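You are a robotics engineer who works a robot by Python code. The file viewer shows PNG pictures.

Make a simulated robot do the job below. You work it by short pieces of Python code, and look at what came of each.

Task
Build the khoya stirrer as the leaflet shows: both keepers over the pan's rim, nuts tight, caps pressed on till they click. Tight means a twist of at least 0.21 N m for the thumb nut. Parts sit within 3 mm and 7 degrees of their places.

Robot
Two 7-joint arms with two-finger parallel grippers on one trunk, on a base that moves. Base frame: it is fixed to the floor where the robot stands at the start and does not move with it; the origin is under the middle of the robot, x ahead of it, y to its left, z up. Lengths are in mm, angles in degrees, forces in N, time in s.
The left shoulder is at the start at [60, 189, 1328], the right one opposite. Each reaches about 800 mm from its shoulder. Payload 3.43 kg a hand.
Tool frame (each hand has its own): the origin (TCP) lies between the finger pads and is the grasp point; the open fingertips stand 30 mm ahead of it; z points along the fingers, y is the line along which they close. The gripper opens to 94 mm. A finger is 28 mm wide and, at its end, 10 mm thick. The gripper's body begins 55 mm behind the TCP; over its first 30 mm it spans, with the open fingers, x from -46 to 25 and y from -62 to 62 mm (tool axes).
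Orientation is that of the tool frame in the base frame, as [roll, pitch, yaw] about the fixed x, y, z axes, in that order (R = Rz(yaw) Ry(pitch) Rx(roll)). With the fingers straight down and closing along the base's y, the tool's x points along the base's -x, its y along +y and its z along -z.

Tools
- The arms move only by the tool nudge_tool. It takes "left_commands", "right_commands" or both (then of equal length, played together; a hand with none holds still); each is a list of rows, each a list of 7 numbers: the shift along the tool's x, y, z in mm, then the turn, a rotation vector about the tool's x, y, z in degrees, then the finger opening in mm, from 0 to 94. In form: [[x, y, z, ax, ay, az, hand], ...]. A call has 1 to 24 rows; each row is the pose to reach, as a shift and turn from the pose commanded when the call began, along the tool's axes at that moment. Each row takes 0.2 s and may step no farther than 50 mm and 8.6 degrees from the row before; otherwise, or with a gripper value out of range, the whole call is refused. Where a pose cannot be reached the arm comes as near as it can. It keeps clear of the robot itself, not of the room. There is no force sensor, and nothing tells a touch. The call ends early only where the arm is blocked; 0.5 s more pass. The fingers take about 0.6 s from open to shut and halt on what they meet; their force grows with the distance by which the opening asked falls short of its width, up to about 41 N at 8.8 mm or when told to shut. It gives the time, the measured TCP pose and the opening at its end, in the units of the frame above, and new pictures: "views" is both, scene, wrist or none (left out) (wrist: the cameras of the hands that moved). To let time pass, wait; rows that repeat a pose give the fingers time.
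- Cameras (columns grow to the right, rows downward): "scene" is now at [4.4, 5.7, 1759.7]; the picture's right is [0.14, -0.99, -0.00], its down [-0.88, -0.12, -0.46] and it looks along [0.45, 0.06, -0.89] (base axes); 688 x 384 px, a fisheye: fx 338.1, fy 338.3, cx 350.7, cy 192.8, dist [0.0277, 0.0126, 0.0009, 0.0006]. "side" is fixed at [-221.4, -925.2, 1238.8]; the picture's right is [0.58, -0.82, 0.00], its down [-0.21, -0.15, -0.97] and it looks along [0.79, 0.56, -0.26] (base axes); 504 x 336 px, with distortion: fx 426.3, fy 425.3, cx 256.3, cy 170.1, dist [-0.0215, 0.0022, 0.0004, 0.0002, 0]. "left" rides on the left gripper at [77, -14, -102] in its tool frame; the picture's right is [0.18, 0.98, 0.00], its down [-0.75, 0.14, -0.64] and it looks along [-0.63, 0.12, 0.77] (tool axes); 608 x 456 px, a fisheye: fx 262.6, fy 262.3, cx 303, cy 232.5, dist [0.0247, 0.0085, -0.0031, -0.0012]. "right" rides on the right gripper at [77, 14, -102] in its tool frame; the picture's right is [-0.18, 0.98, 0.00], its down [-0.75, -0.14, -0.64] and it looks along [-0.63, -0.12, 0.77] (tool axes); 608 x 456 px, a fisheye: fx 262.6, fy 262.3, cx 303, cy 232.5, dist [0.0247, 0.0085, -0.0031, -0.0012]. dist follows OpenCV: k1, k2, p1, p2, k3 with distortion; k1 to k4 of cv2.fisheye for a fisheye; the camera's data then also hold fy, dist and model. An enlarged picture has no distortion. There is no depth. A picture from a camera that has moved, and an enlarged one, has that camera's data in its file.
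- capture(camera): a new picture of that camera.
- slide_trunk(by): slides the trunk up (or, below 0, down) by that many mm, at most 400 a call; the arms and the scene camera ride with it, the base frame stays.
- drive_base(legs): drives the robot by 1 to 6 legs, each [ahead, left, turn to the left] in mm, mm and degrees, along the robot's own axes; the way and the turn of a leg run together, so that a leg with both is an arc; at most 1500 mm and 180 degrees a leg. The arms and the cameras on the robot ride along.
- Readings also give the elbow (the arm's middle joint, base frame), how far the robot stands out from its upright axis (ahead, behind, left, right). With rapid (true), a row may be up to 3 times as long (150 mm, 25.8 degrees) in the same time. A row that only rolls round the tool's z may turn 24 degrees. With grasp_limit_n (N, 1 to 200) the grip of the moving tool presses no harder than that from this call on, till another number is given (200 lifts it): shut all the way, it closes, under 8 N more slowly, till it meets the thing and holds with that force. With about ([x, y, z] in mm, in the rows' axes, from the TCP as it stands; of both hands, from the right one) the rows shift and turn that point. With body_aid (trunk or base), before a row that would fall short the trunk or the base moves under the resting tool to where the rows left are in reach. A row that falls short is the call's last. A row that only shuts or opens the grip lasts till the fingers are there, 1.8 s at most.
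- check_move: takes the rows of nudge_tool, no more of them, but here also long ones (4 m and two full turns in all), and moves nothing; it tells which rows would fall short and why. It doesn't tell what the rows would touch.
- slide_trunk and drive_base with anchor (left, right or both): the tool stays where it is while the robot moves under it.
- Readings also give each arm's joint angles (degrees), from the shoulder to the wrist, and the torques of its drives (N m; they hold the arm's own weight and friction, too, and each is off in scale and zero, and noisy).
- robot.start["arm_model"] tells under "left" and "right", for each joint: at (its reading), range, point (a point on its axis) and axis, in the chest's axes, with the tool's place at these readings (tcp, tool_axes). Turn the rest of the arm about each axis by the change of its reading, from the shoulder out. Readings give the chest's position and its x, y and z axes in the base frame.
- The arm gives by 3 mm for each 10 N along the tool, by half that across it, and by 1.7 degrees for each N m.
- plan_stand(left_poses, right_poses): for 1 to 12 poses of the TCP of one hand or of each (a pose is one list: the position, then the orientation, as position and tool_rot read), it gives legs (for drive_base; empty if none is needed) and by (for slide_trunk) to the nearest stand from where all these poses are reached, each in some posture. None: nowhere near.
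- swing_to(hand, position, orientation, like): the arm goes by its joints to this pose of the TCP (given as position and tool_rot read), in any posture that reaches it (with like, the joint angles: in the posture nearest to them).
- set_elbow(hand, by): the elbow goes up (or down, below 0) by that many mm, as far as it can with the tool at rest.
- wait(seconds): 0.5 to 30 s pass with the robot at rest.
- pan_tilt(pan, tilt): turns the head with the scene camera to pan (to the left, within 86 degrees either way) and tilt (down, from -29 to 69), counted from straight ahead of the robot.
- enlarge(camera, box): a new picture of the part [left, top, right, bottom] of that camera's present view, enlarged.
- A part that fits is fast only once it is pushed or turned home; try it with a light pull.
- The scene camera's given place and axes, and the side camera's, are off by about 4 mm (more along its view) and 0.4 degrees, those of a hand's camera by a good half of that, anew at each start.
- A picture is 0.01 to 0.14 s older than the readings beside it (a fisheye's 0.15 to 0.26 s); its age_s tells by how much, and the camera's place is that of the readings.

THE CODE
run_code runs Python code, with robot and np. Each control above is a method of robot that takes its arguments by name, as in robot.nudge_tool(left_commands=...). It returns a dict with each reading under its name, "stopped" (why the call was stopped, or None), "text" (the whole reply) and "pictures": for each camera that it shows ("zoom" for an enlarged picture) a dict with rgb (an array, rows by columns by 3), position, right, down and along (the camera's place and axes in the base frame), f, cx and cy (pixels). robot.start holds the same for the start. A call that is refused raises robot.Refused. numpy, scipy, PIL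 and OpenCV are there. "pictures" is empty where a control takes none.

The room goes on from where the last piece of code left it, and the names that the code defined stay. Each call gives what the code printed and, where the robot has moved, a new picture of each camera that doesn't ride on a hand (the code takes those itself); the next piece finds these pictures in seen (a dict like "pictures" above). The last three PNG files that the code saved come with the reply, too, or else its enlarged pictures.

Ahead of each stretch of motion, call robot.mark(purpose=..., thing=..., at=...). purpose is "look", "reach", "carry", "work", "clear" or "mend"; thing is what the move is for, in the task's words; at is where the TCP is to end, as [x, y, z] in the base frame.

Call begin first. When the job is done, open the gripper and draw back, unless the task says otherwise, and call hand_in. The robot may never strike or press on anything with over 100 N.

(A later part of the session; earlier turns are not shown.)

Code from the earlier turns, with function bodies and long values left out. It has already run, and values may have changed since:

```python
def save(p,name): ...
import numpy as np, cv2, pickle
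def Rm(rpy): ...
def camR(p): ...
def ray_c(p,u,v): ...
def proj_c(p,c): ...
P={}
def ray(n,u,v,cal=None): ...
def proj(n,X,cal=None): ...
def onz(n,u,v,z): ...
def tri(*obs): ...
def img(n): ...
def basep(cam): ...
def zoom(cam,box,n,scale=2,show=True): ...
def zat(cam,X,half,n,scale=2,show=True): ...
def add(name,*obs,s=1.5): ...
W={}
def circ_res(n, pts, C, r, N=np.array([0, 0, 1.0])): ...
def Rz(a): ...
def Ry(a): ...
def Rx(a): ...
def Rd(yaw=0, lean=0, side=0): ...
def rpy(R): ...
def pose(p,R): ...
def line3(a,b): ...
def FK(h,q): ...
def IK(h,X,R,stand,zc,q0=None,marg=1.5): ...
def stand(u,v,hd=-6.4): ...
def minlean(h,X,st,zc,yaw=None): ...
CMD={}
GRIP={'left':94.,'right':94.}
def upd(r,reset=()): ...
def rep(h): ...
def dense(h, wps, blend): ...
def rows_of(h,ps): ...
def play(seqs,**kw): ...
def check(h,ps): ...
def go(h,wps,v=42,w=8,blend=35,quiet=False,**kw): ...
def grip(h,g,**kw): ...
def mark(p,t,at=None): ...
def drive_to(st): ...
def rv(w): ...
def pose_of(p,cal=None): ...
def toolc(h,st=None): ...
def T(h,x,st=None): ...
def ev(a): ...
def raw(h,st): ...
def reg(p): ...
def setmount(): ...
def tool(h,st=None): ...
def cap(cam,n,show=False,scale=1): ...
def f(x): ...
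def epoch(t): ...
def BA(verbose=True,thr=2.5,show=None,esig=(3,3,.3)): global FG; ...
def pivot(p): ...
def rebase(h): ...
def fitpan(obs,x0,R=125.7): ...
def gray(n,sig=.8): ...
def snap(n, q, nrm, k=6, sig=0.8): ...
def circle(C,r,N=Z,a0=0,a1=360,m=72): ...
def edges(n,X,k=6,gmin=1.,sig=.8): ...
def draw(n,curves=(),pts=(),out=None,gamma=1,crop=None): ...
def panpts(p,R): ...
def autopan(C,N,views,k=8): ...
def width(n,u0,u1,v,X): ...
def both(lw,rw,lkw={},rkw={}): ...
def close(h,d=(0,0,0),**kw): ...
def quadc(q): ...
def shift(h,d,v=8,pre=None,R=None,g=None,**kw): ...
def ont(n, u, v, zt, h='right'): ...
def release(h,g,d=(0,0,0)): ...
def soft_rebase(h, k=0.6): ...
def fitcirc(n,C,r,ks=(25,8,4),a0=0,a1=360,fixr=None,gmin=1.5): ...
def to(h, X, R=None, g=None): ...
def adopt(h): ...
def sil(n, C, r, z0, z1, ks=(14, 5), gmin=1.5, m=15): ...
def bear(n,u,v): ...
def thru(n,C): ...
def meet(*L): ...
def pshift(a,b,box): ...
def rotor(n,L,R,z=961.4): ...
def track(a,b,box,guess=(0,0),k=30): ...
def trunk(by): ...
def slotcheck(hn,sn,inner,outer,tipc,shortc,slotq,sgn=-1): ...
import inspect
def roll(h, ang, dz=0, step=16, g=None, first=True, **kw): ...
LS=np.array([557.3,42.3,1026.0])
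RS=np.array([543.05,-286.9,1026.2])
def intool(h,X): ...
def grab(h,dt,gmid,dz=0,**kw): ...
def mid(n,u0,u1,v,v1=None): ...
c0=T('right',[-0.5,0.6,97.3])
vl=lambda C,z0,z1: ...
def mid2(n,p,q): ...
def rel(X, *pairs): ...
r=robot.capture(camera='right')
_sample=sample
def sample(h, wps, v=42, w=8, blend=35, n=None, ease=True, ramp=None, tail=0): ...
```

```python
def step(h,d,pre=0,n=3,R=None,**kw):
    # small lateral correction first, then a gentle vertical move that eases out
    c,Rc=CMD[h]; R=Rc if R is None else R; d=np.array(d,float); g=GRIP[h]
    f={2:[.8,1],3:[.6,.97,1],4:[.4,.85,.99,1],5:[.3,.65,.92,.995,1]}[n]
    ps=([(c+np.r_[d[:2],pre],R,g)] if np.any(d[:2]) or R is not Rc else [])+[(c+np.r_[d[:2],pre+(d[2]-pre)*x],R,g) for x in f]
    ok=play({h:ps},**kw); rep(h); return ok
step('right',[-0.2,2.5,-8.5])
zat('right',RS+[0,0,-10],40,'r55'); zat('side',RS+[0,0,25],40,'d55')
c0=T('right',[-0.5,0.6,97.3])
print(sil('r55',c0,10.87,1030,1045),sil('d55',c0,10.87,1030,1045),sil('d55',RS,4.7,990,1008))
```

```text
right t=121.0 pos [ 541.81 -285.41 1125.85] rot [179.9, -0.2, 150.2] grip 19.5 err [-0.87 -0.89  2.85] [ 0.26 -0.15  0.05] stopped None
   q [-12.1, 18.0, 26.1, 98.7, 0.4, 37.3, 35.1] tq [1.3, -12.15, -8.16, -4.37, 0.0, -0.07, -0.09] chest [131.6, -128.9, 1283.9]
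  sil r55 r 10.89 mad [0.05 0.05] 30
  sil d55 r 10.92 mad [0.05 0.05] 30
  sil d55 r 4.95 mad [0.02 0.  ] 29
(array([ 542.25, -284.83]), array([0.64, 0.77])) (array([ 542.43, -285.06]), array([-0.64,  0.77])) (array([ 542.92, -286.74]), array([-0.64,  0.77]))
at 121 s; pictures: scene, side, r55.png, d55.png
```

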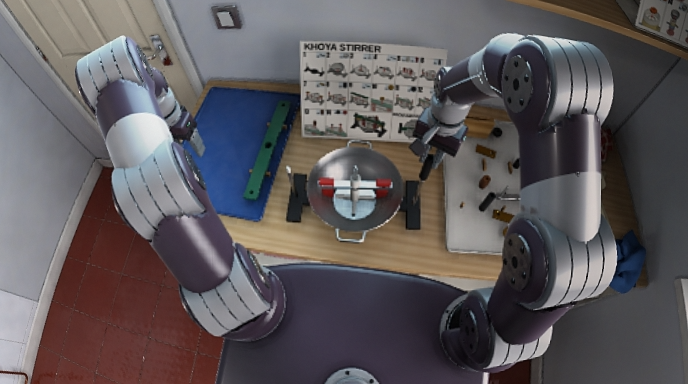

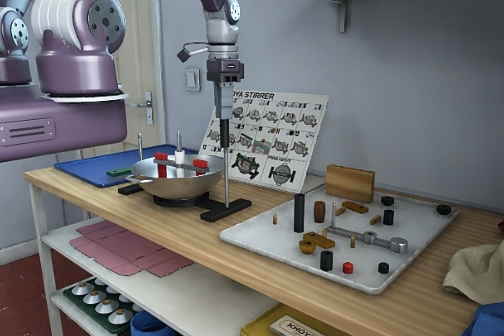

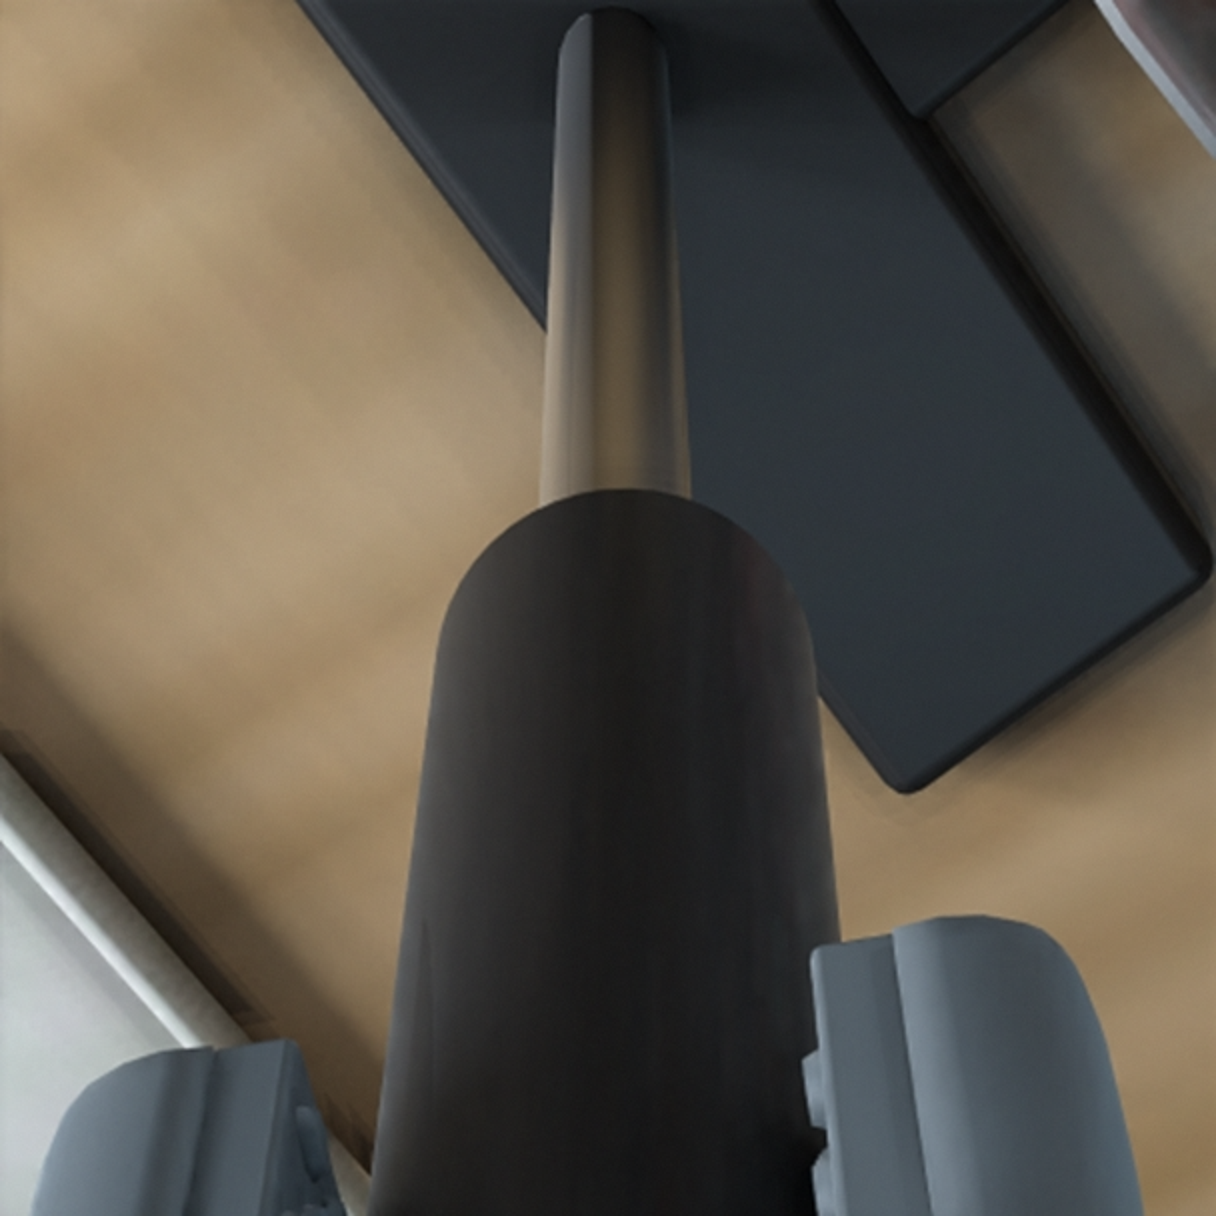

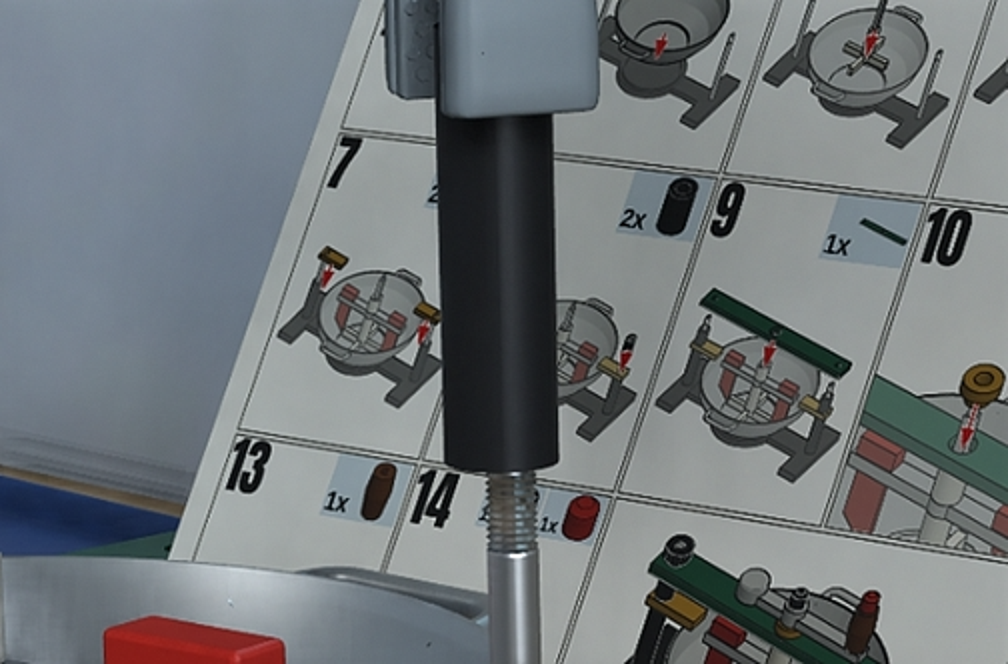

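```python
d=rel(RS,(sil('r55',c0,10.87,1030,1045),mid2('r55',(540,490),(691,490))),(sil('d55',c0,10.87,1030,1045),sil('d55',RS,4.7,990,1008)))
step('right',[d[0],d[1],-5],pre=0.3)
zat('right',RS+[0,0,-10],40,'r56'); zat('side',RS+[0,0,25],40,'d56')
c0=T('right',[-0.5,0.6,97.3])
rel(RS,(sil('d56',c0,10.87,1026,1040),sil('d56',RS,4.7,985,1003)))
```

```text
sil r55 r 10.89 mad [0.05 0.05] 30
  sil d55 r 10.92 mad [0.05 0.05] 30
  sil d55 r 4.95 mad [0.02 0.  ] 29
offsets [-0.3  -1.61] -> shift [ 1.03 -1.23] res [-0. -0.]
right t=122.0 pos [ 544.51 -285.98 1120.08] rot [-180.0, -0.4, 150.1] grip 19.5 err [ 0.8  -0.22  2.08] [ 0.28 -0.1   0.05] stopped None
   q [-11.8, 18.9, 26.3, 98.1, 0.5, 36.9, 34.8] tq [1.18, -13.28, -7.72, -3.95, -0.04, -0.26, -0.02] chest [131.7, -128.9, 1283.9]
  sil d56 r 10.92 mad [0.05 0.05] 30
  sil d56 r 4.96 mad [0.05 0.  ] 25
offsets [0.86] -> shift [-0.55  0.66] res [0.]
at 122 s; pictures: scene, side, r56.png, d56.png
```

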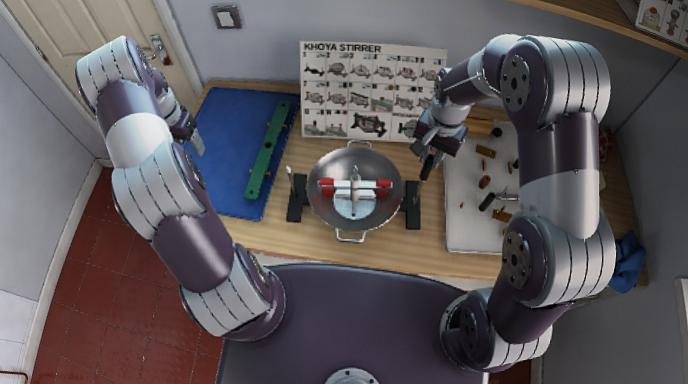

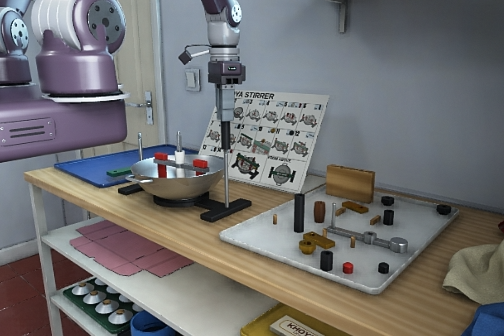

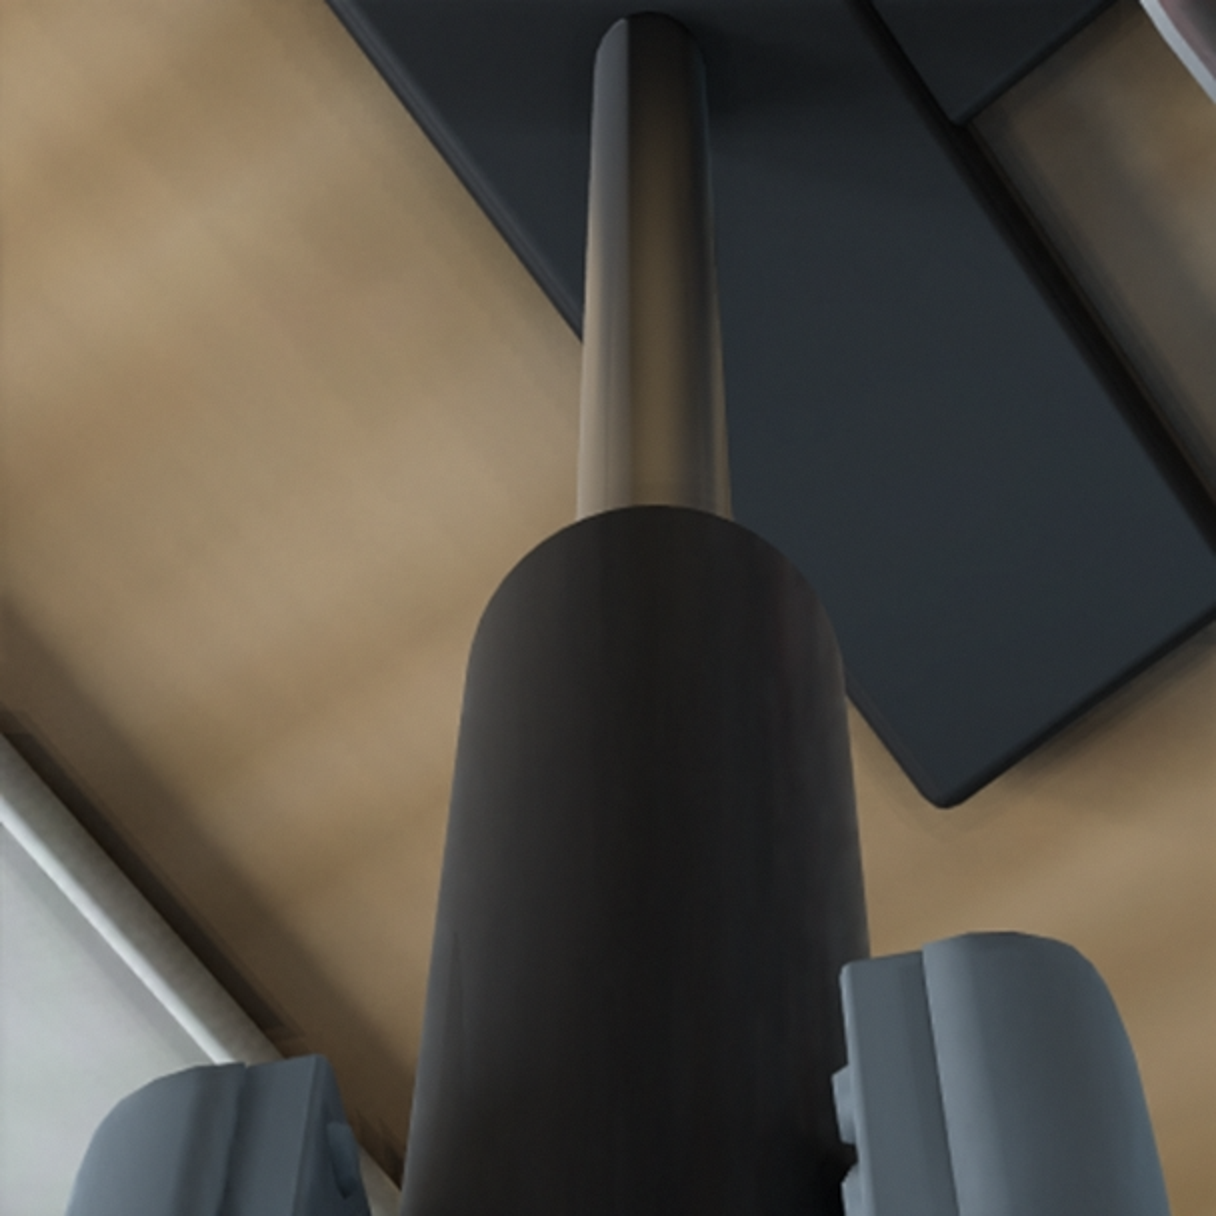

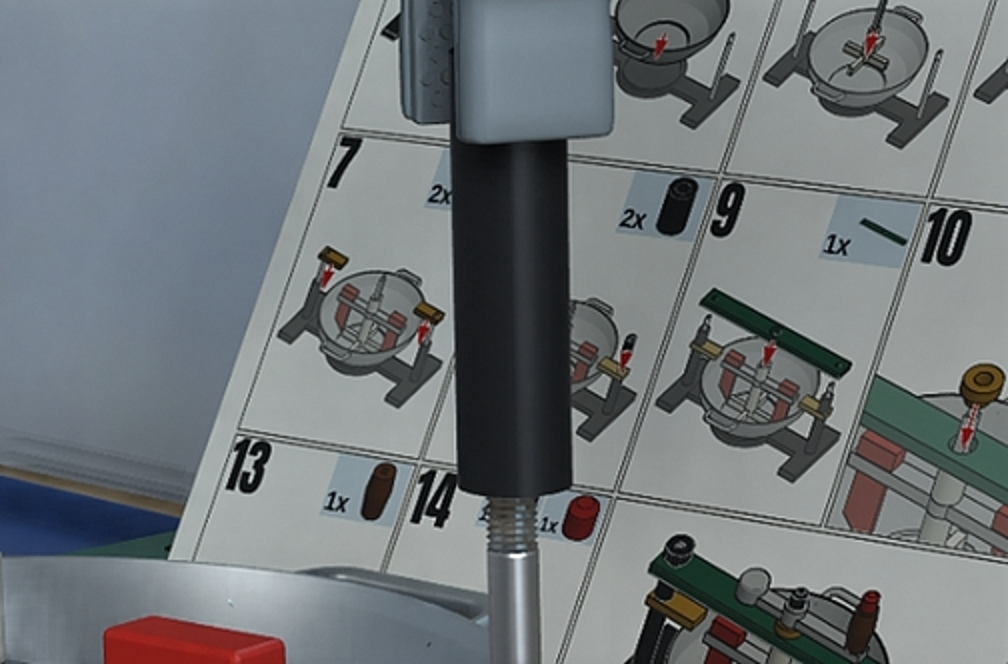

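```python
c,R=CMD['right']
ps=sample('right',[(c+[-0.4,0.5,-6],R,0),(c+[-0.4,0.5,-142],R,0)],v=16,blend=2,tail=1); print(len(ps))
play({'right':ps}); rep('right')
zat('right',RS+[0,0,-110],70,'r57'); zat('side',RS+[0,0,-75],55,'d57')
```

```text
14
right t=125.1 pos [ 543.24 -285.27  978.06] rot [-179.9, -0.2, 150.2] grip 19.5 err [-0.08 -0.01  2.05] [ 0.19 -0.19  0.13] stopped None
   q [-12.2, 37.1, 34.3, 89.8, 0.2, 18.9, 35.3] tq [0.83, -14.5, -7.98, -2.96, 0.06, -0.14, -0.05] chest [131.9, -129.1, 1283.9]
at 125 s; pictures: scene, side, r57.png, d57.png
```

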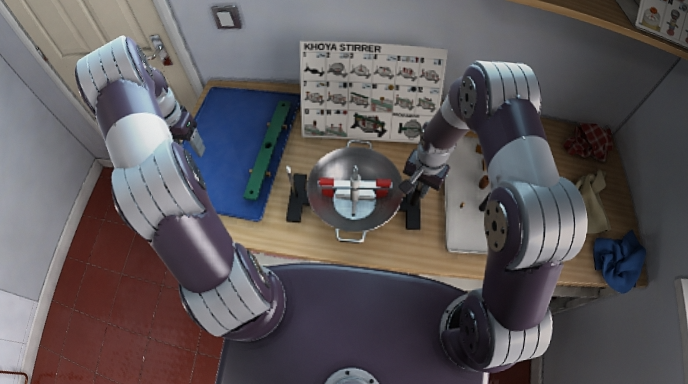

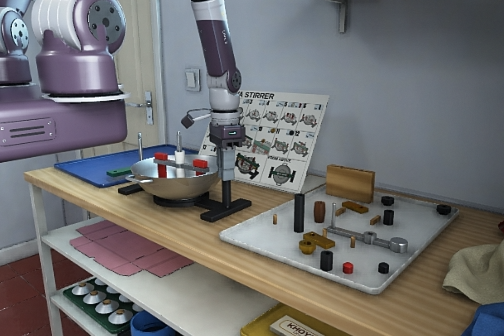

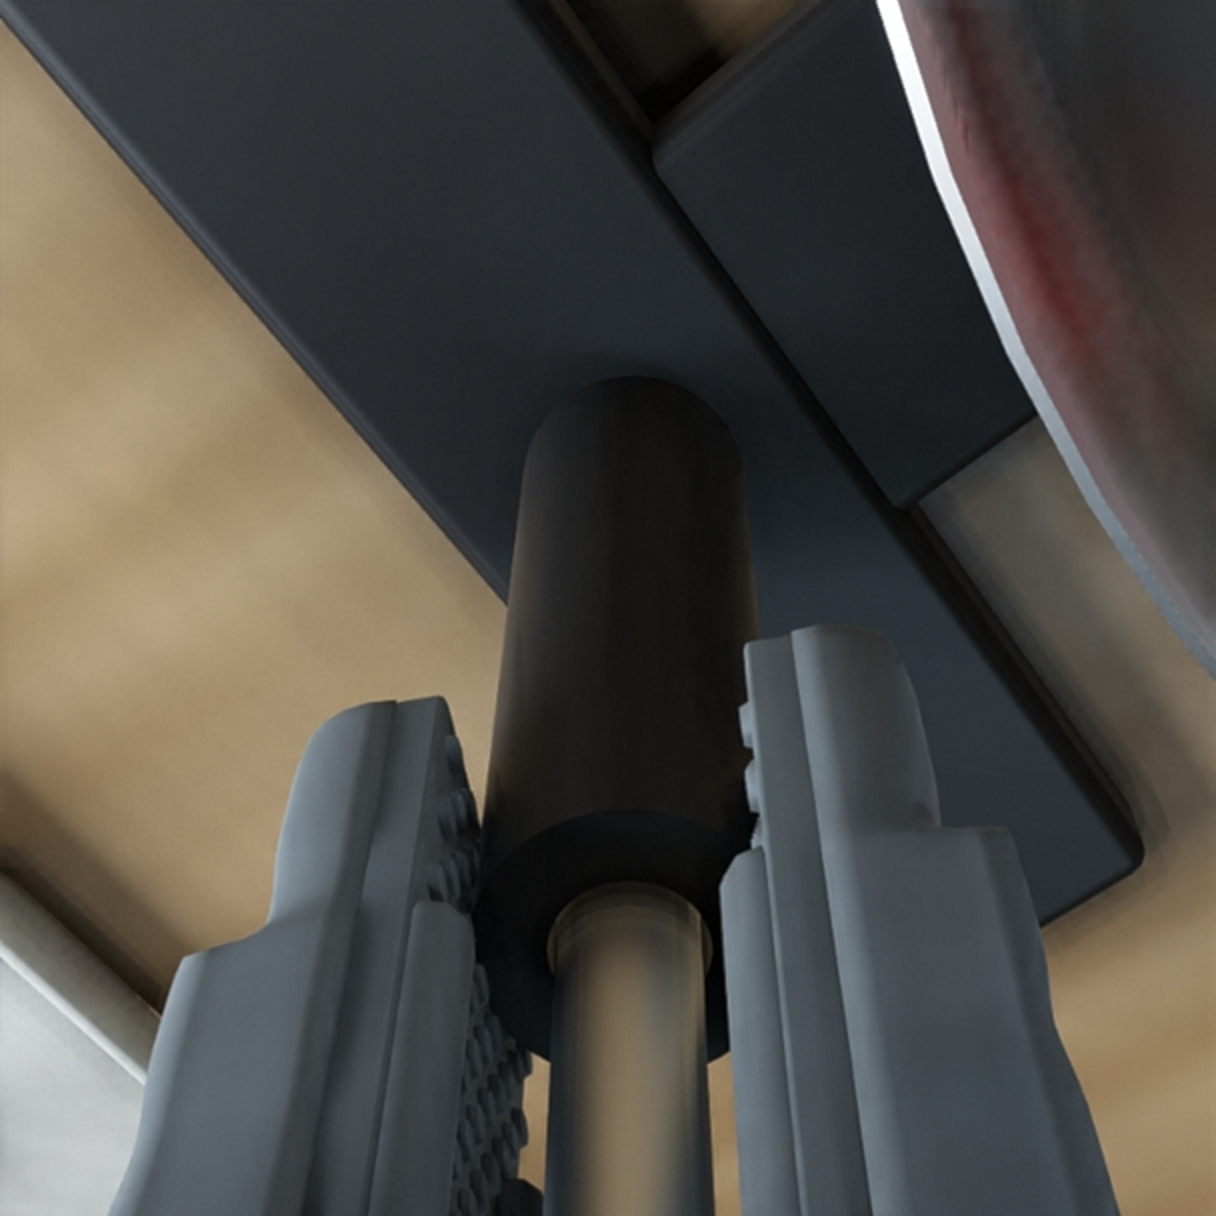

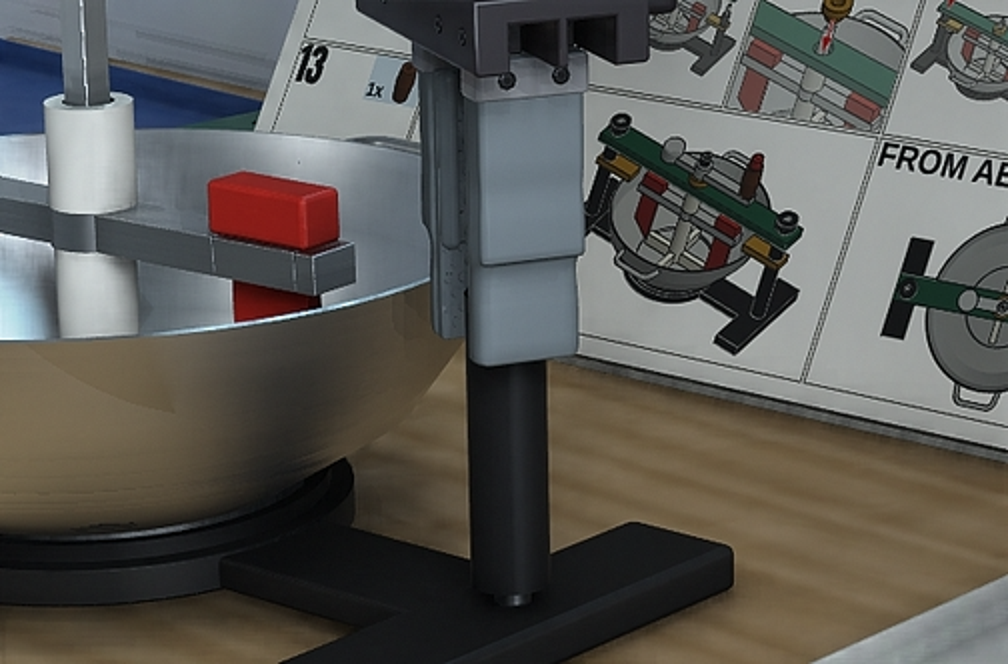

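```python
step('right',[0,0,-3.5],n=2)
c,R=CMD['right']
mark('clear','long sleeve',c+[0,0,92])
release('right',36)
Rs2=Rd(-6,10)
G=np.array([536.0,-493.3,947.4-14])-30*Rs2[:,2]
wps=[(c+[0,0,104],R,38),(np.array([534,-400,1068]),Rd(-15,6),40),(G+[0,3,55],Rs2,40),(G,Rs2,40)]
ps=sample('right',wps,v=38,w=8,blend=22,tail=1); print(len(ps),check('right',ps)['text'])
for p in ps: print(np.round(p[0]+30*p[1][:,2]),end=' ')
mark('reach','long sleeve',G)
play({'right':ps}); rep('right')
zat('side',RS+[0,0,-75],55,'d58'); zat('right',W['slv2']-[0,0,15],75,'r58')
C,r,ne,m=fitcirc('r58',W['slv2']+[0,0,.5],10.87,ks=(25,10,3)); print(C,r,ne,m,intool('right',C))
Cb,rb,ne,m=fitcirc('r58',[C[0],C[1],864.7],10.87,ks=(14,6,3),a0=100,a1=250); print(Cb,rb,ne,m,intool('right',Cb))
```

```text
right t=125.6 pos [ 543.25 -285.46  973.53] rot [-179.8, -0.2, 150.1] grip 19.5 err [-0.07 -0.2   1.03] [ 0.05 -0.04  0.09] stopped None
   q [-12.3, 37.8, 34.4, 89.3, 0.1, 18.7, 35.5] tq [0.65, -15.65, -7.41, -2.95, 0.15, -0.37, -0.05] chest [131.9, -129.3, 1283.9]
15 every row is in reach
[ 543. -285.  952.] [ 543. -285.  975.] [ 543. -285. 1010.] [ 543. -294. 1043.] [ 541. -330. 1043.] [ 539. -365. 1041.] [ 537. -401. 1036.] [ 537. -433. 1020.] [ 536. -464. 1003.] [ 536. -489.  980.] [ 536. -492.  955.] [ 536. -493.  941.] [ 536. -493.  935.] [ 536. -493.  934.] [ 536. -493.  933.] right t=130.2 pos [ 530.97 -490.89  964.35] rot [179.8, 10.3, 173.9] grip 39.2 err [0.15 1.87 1.4 ] [ 0.21 -0.25  0.05] stopped None
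   q [20.4, 33.6, 45.5, 83.1, 25.2, 9.1, -45.4] tq [1.03, -14.33, -7.43, -2.67, -0.02, -0.35, -0.02] chest [130.7, -130.3, 1284.4]
[ 537.33 -491.82  947.3 ] 10.980973018599549 67 0.02734723791890363 [-3.29 -0.34 17.91]
[ 537.23 -491.68  864.7 ] 10.983596163704602 72 0.0073822413356082195 [11.49 -0.54 99.18]
at 130 s; pictures: scene, side, d58.png, r58.png
```

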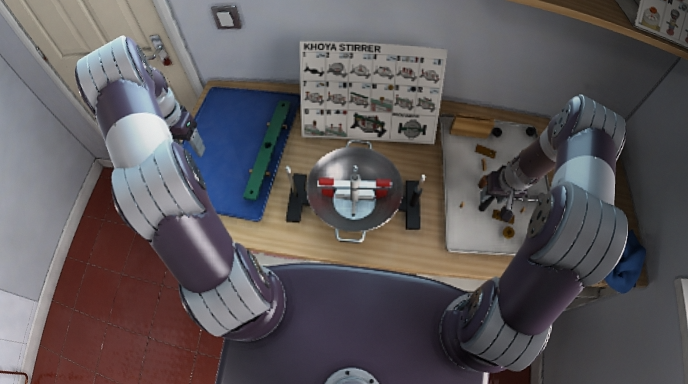

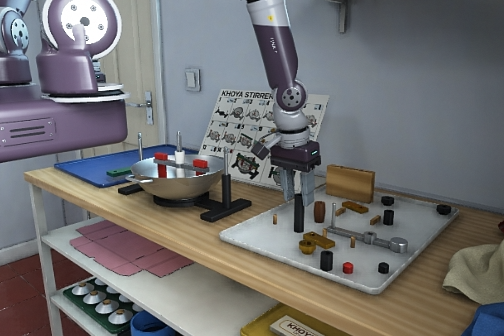

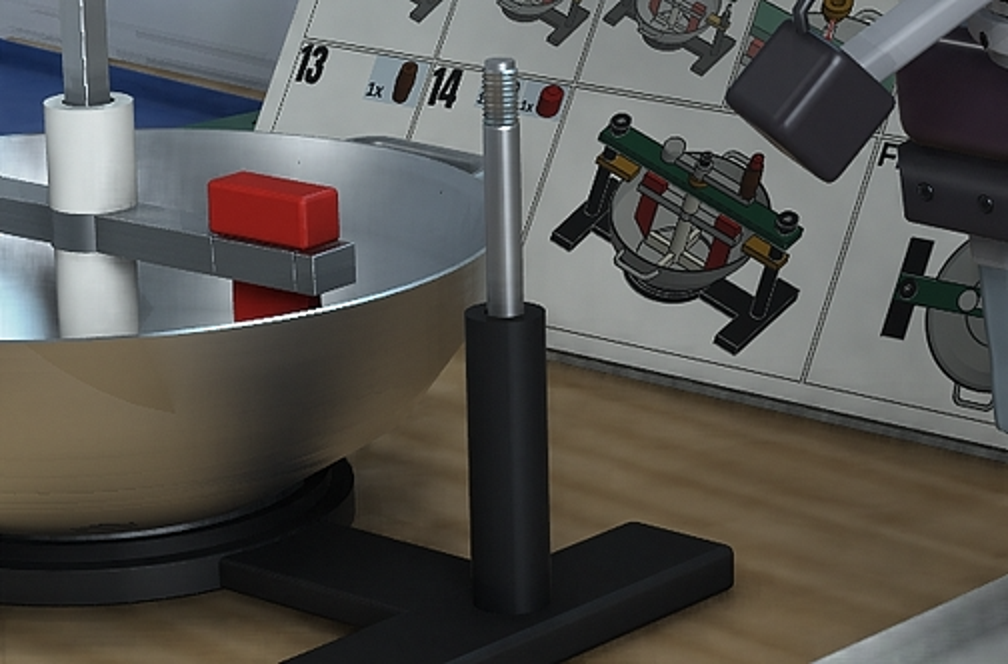

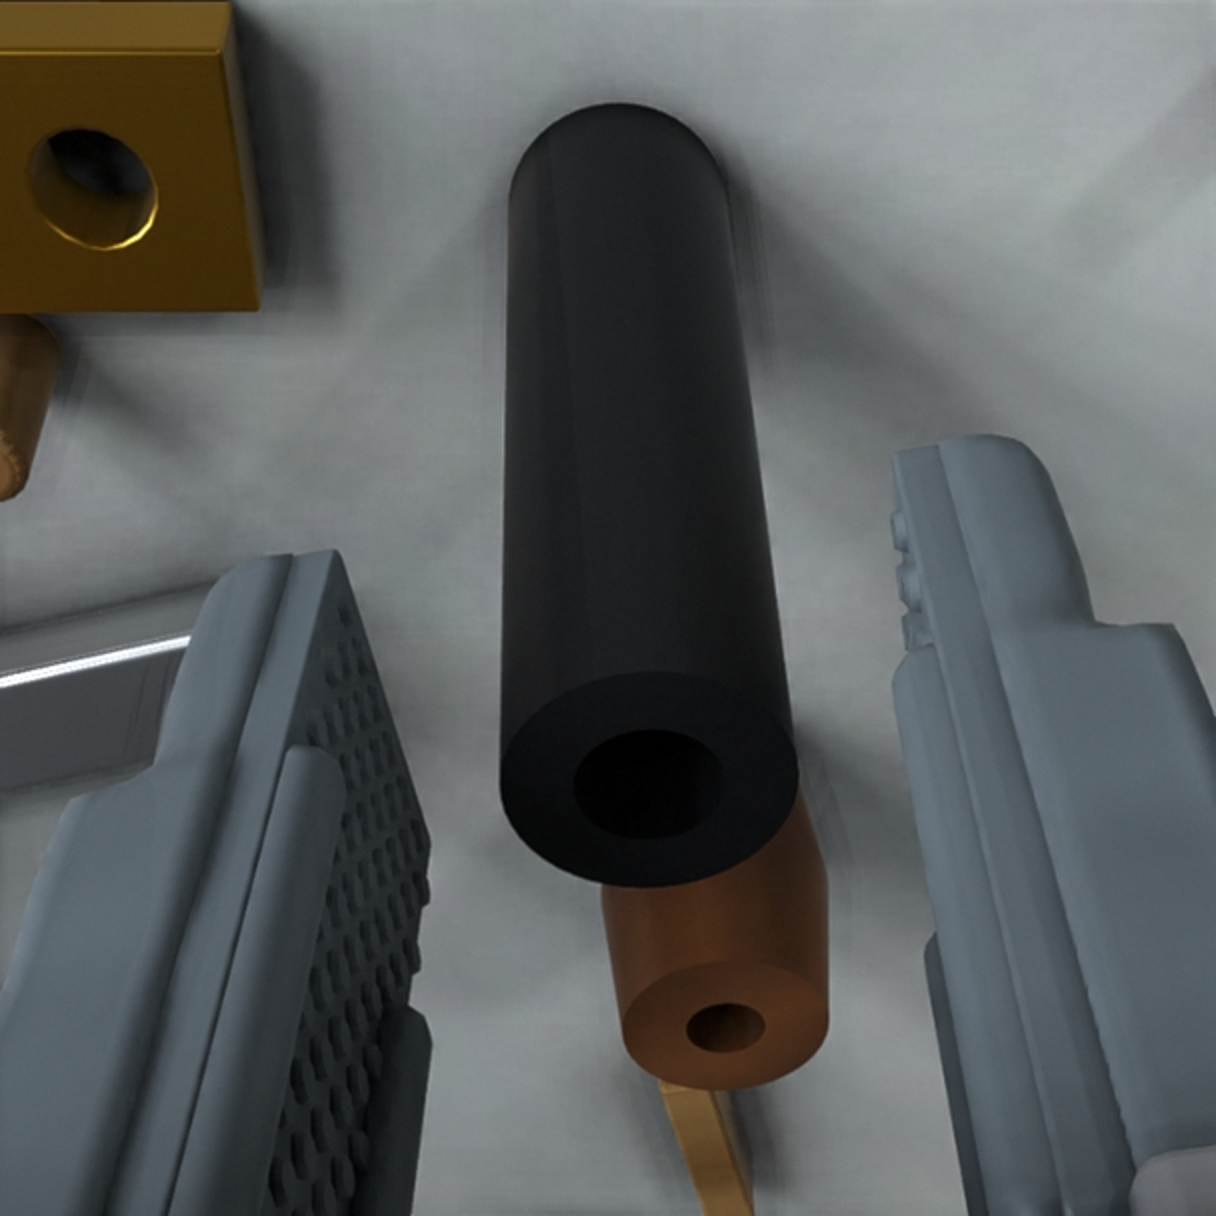

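```python
close('right')
soft_rebase('right',.5)
c,R=CMD['right']
Bs=np.array([11.9,-0.2,98.3])
H=np.r_[LS[:2],1026+7]-R@Bs; print(c,H)
wps=[(c+[0,3,70],R,0),(np.array([510,-340,1148]),R,0),(np.array([510,-120,1158]),R,0),(H+[-4,-20,16],R,0),(H,R,0)]
ps=sample('right',wps,v=40,blend=40,tail=1); print(len(ps),check('right',ps)['text'])
for p in ps: print(np.round(p[0]+p[1]@Bs),end=' ')
print(check('right',ps+[(H-[0,0,z],R,0) for z in (50,100,156)])['text'])
```

```text
right t=130.9 pos [ 530.52 -491.08  964.64] rot [179.9, 10.3, 173.9] grip 20.7 err [-0.3   1.68  1.7 ] [ 0.11 -0.23  0.02] stopped None
   q [20.4, 33.7, 45.2, 83.4, 24.8, 9.0, -45.0] tq [1.59, -13.8, -6.71, -2.65, 0.07, -0.06, -0.09] chest [130.4, -130.2, 1284.4]
[ 530.87 -492.28  963.47] [ 551.81   42.96 1131.86]
21 every row is in reach
[ 536. -493.  875.] [ 536. -491.  900.] [ 535. -479.  938.] [ 531. -450.  965.] [ 526. -419.  989.] [ 522. -388. 1013.] [ 518. -355. 1036.] [ 516. -318. 1049.] [ 515. -278. 1052.] [ 515. -238. 1054.] [ 515. -199. 1056.] [ 516. -159. 1057.] [ 518. -119. 1058.] [ 526.  -80. 1056.] [ 536.  -42. 1054.] [ 546.   -3. 1051.] [ 553.   23. 1047.] [ 556.   36. 1038.] [ 557.   41. 1034.] [ 557.   42. 1033.] [ 557.   42. 1033.] every row is in reach
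at 131 s; pictures: scene, side
```

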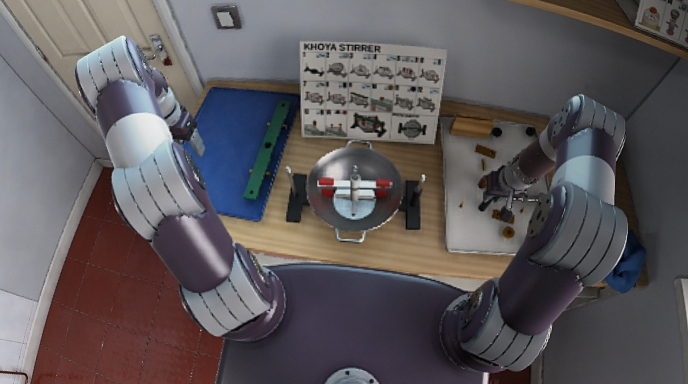

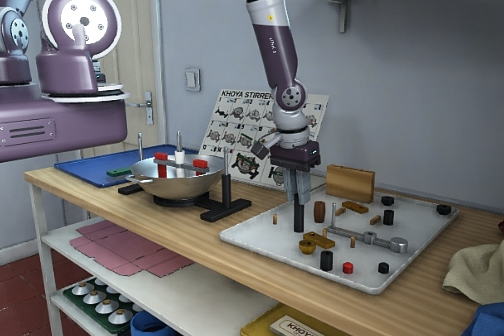

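```python
mark('carry','long sleeve',H)
play({'right':ps}); rep('right')
zat('right',LS+[0,0,-5],50,'r59'); zat('side',LS+[0,0,25],36,'d59'); zat('scene',LS+[0,0,-10],36,'s59')
c0=T('right',Bs); print(c0)
```

```text
right t=135.9 pos [ 552.31   42.92 1134.48] rot [179.8, 10.2, 173.9] grip 20.7 err [ 0.51 -0.04  2.62] [ 0.09 -0.08  0.1 ] stopped None
   q [-53.0, 42.6, 15.3, 65.5, -10.3, 50.6, 58.7] tq [1.26, -17.98, -9.77, -5.08, -0.15, -0.26, -0.04] chest [131.7, -126.9, 1282.6]
[ 557.95   42.43 1035.63]
at 136 s; pictures: scene, side, r59.png, d59.png, s59.png
```

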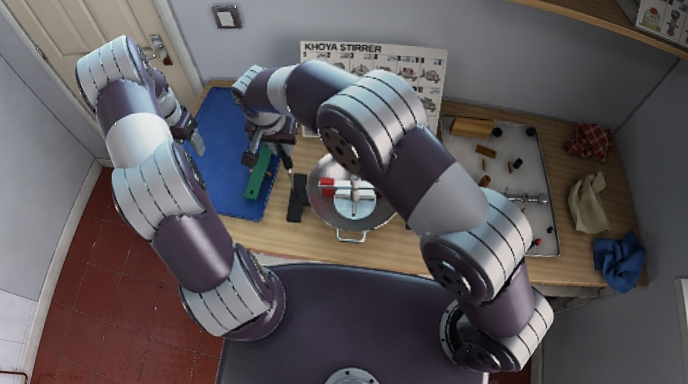

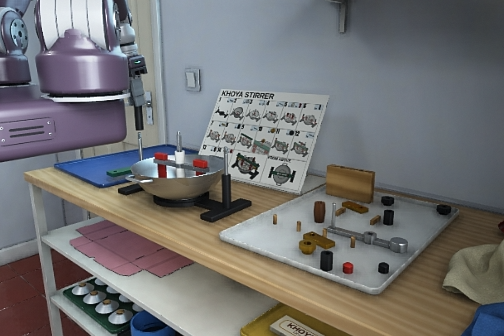

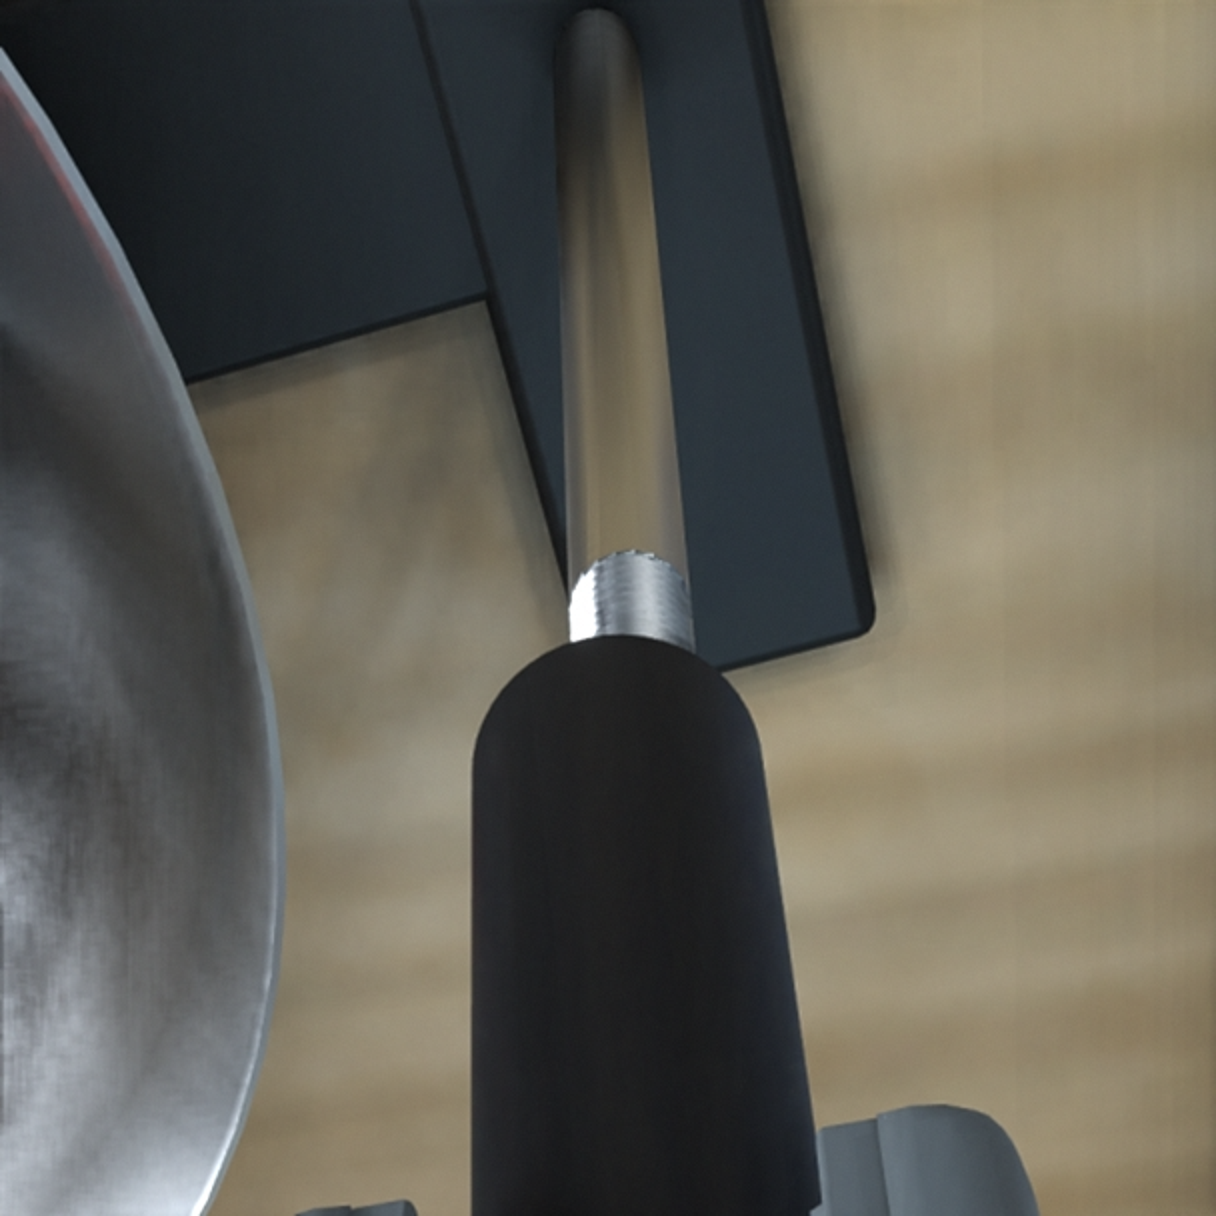

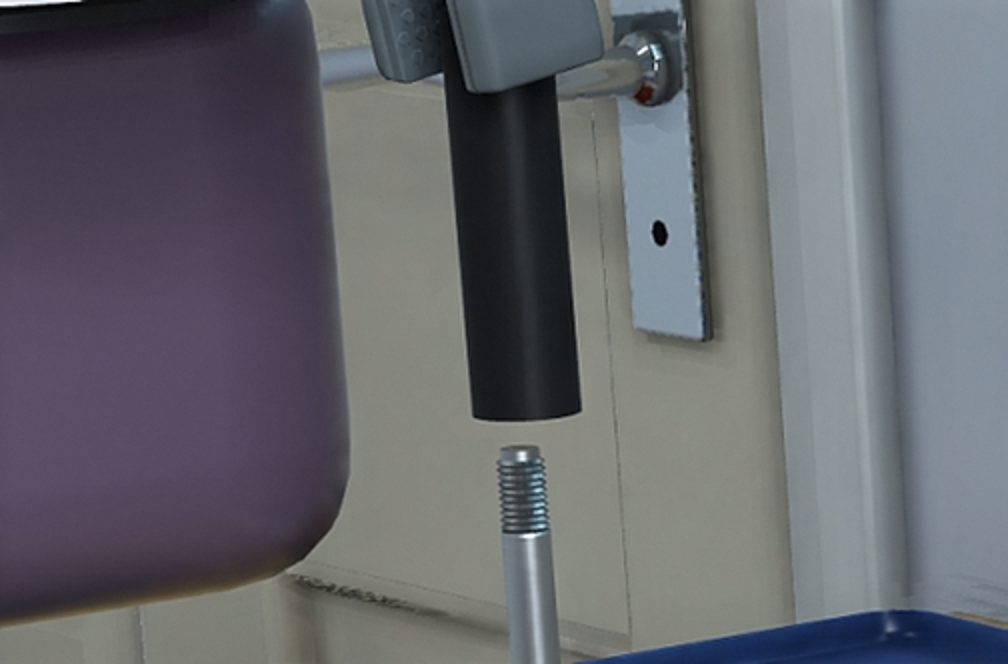

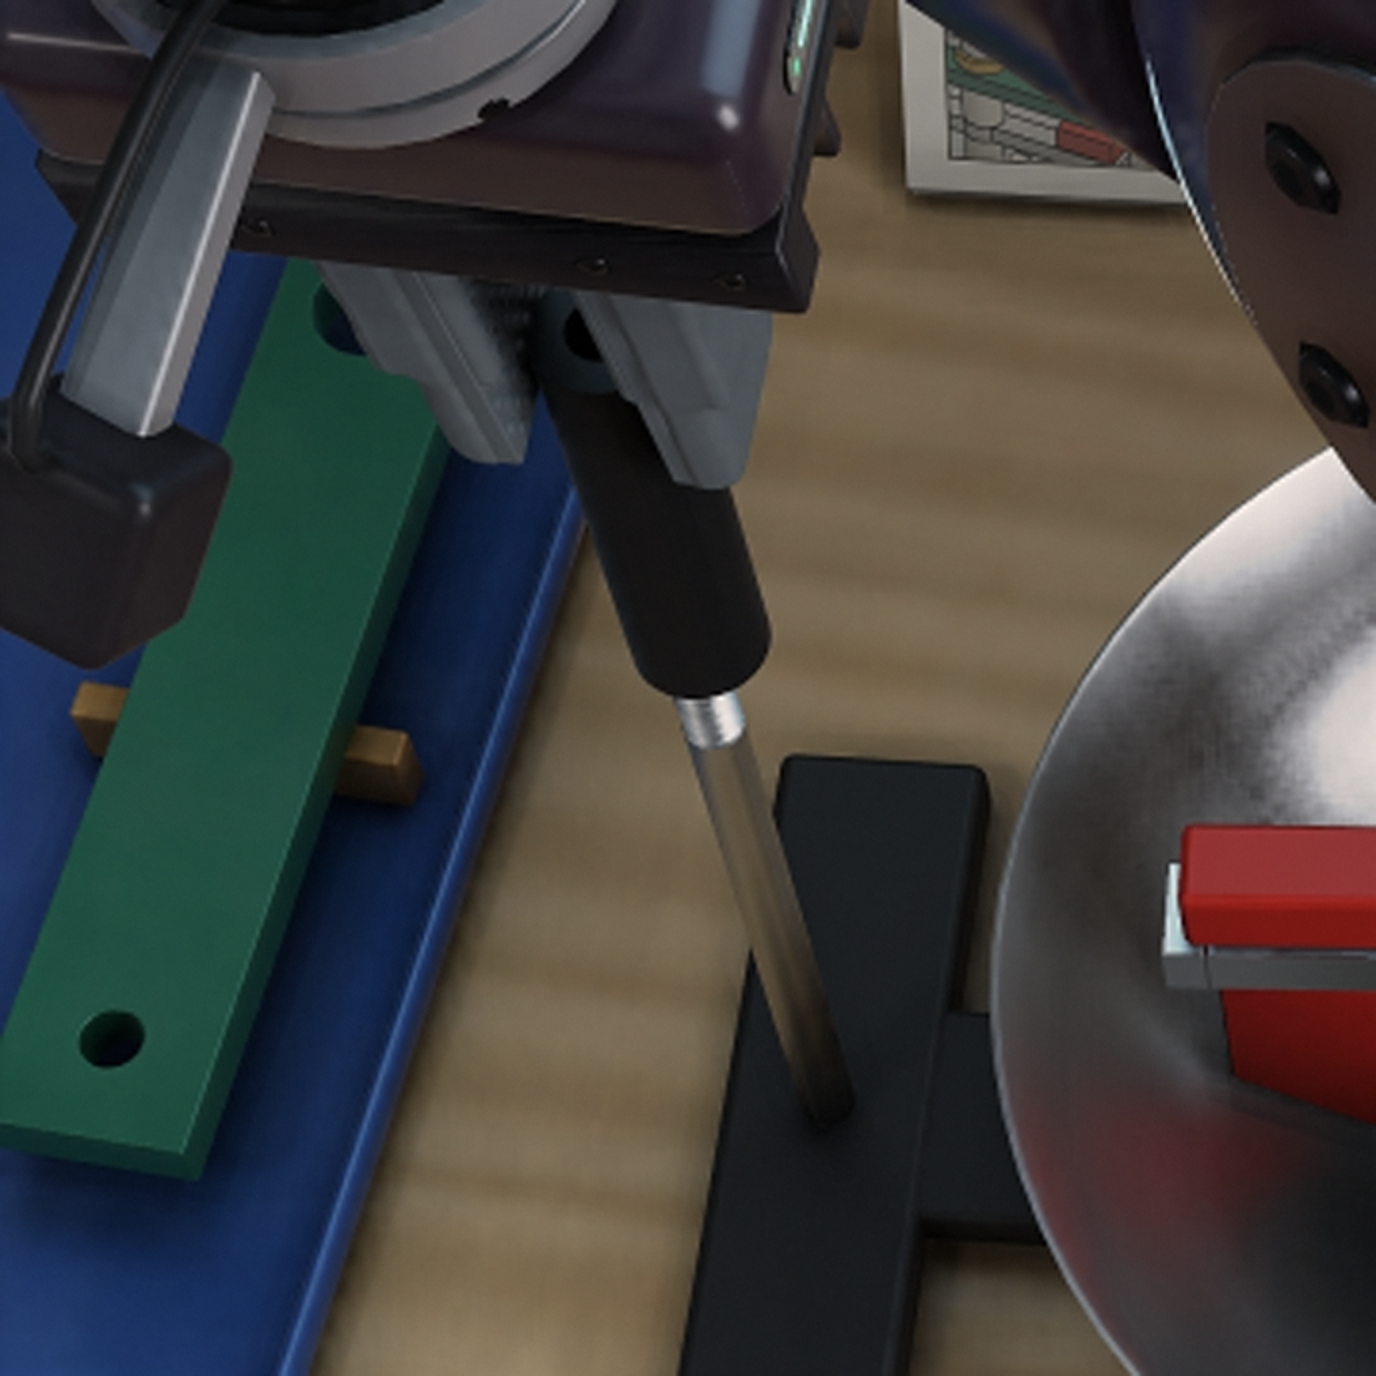

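```python
a=sil('r59',c0,10.87,1037,1050);b=sil('d59',c0,10.87,1036,1050);s=sil('s59',c0,10.87,1038,1060,ks=(25,8))
d=rel(LS,(a,mid2('r59',(569,625),(693,625))),(b,sil('d59',LS,4.8,990,1006)),(s,mid2('s59',(683,727),(745,713))))
print('tilt over 38 mm');rel(LS,(a,sil('r59',c0,10.87,1072,1090)),(b,sil('d59',c0,10.87,1074,1090)))
print(proj('d59',LS),proj('d59',c0))
```

```text
sil r59 r 10.81 mad [0.04 0.02] 30
  sil d59 r 10.90 mad [0. 0.] 30
  sil s59 r 10.93 mad [0.04 0.04] 30
  sil d59 r 4.97 mad [0.05 0.05] 30
offsets [1.69 2.17 1.56] -> shift [-1.03  1.74] res [-0.25 -0.27  0.44]
tilt over 38 mm
  sil r59 r 10.80 mad [0.03 0.04] 29
  sil d59 r 10.88 mad [0. 0.] 30
offsets [0.27 0.09] -> shift [0.09 0.25] res [0. 0.]
[520.82 449.89] [519.27 403.25]
at 136 s; pictures: none, as the robot has not moved
```

```python
step('right',[-0.8,1.6,-8.8])
zat('right',LS+[0,0,-5],50,'r60'); zat('side',LS+[0,0,25],36,'d60')
c0=T('right',Bs)
a=sil('r60',c0,10.87,1030,1045);b=sil('d60',c0,10.87,1030,1045)
d=rel(LS,(a,sil('r60',LS,4.8,930,985,ks=(20,6))),(b,sil('d60',LS,4.8,990,1006)))
```

```text
right t=136.9 pos [ 552.25   43.8  1126.14] rot [179.8, 10.3, 173.9] grip 20.7 err [ 1.24 -0.76  3.08] [ 0.08 -0.06  0.04] stopped None
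   q [-53.1, 43.4, 15.5, 65.2, -10.4, 49.9, 59.0] tq [1.46, -16.21, -8.97, -4.8, 0.01, -0.31, -0.07] chest [131.3, -127.1, 1282.6]
  sil r60 r 10.81 mad [0.03 0.04] 30
  sil d60 r 10.90 mad [0. 0.] 30
  sil r60 r 5.71 mad [0.11 0.32] 13
  sil d60 r 5.00 mad [0.05 0.  ] 30
offsets [-0.82  1.72] -> shift [-2.41 -0.24] res [-0. -0.]
at 137 s; pictures: scene, side, r60.png, d60.png
```

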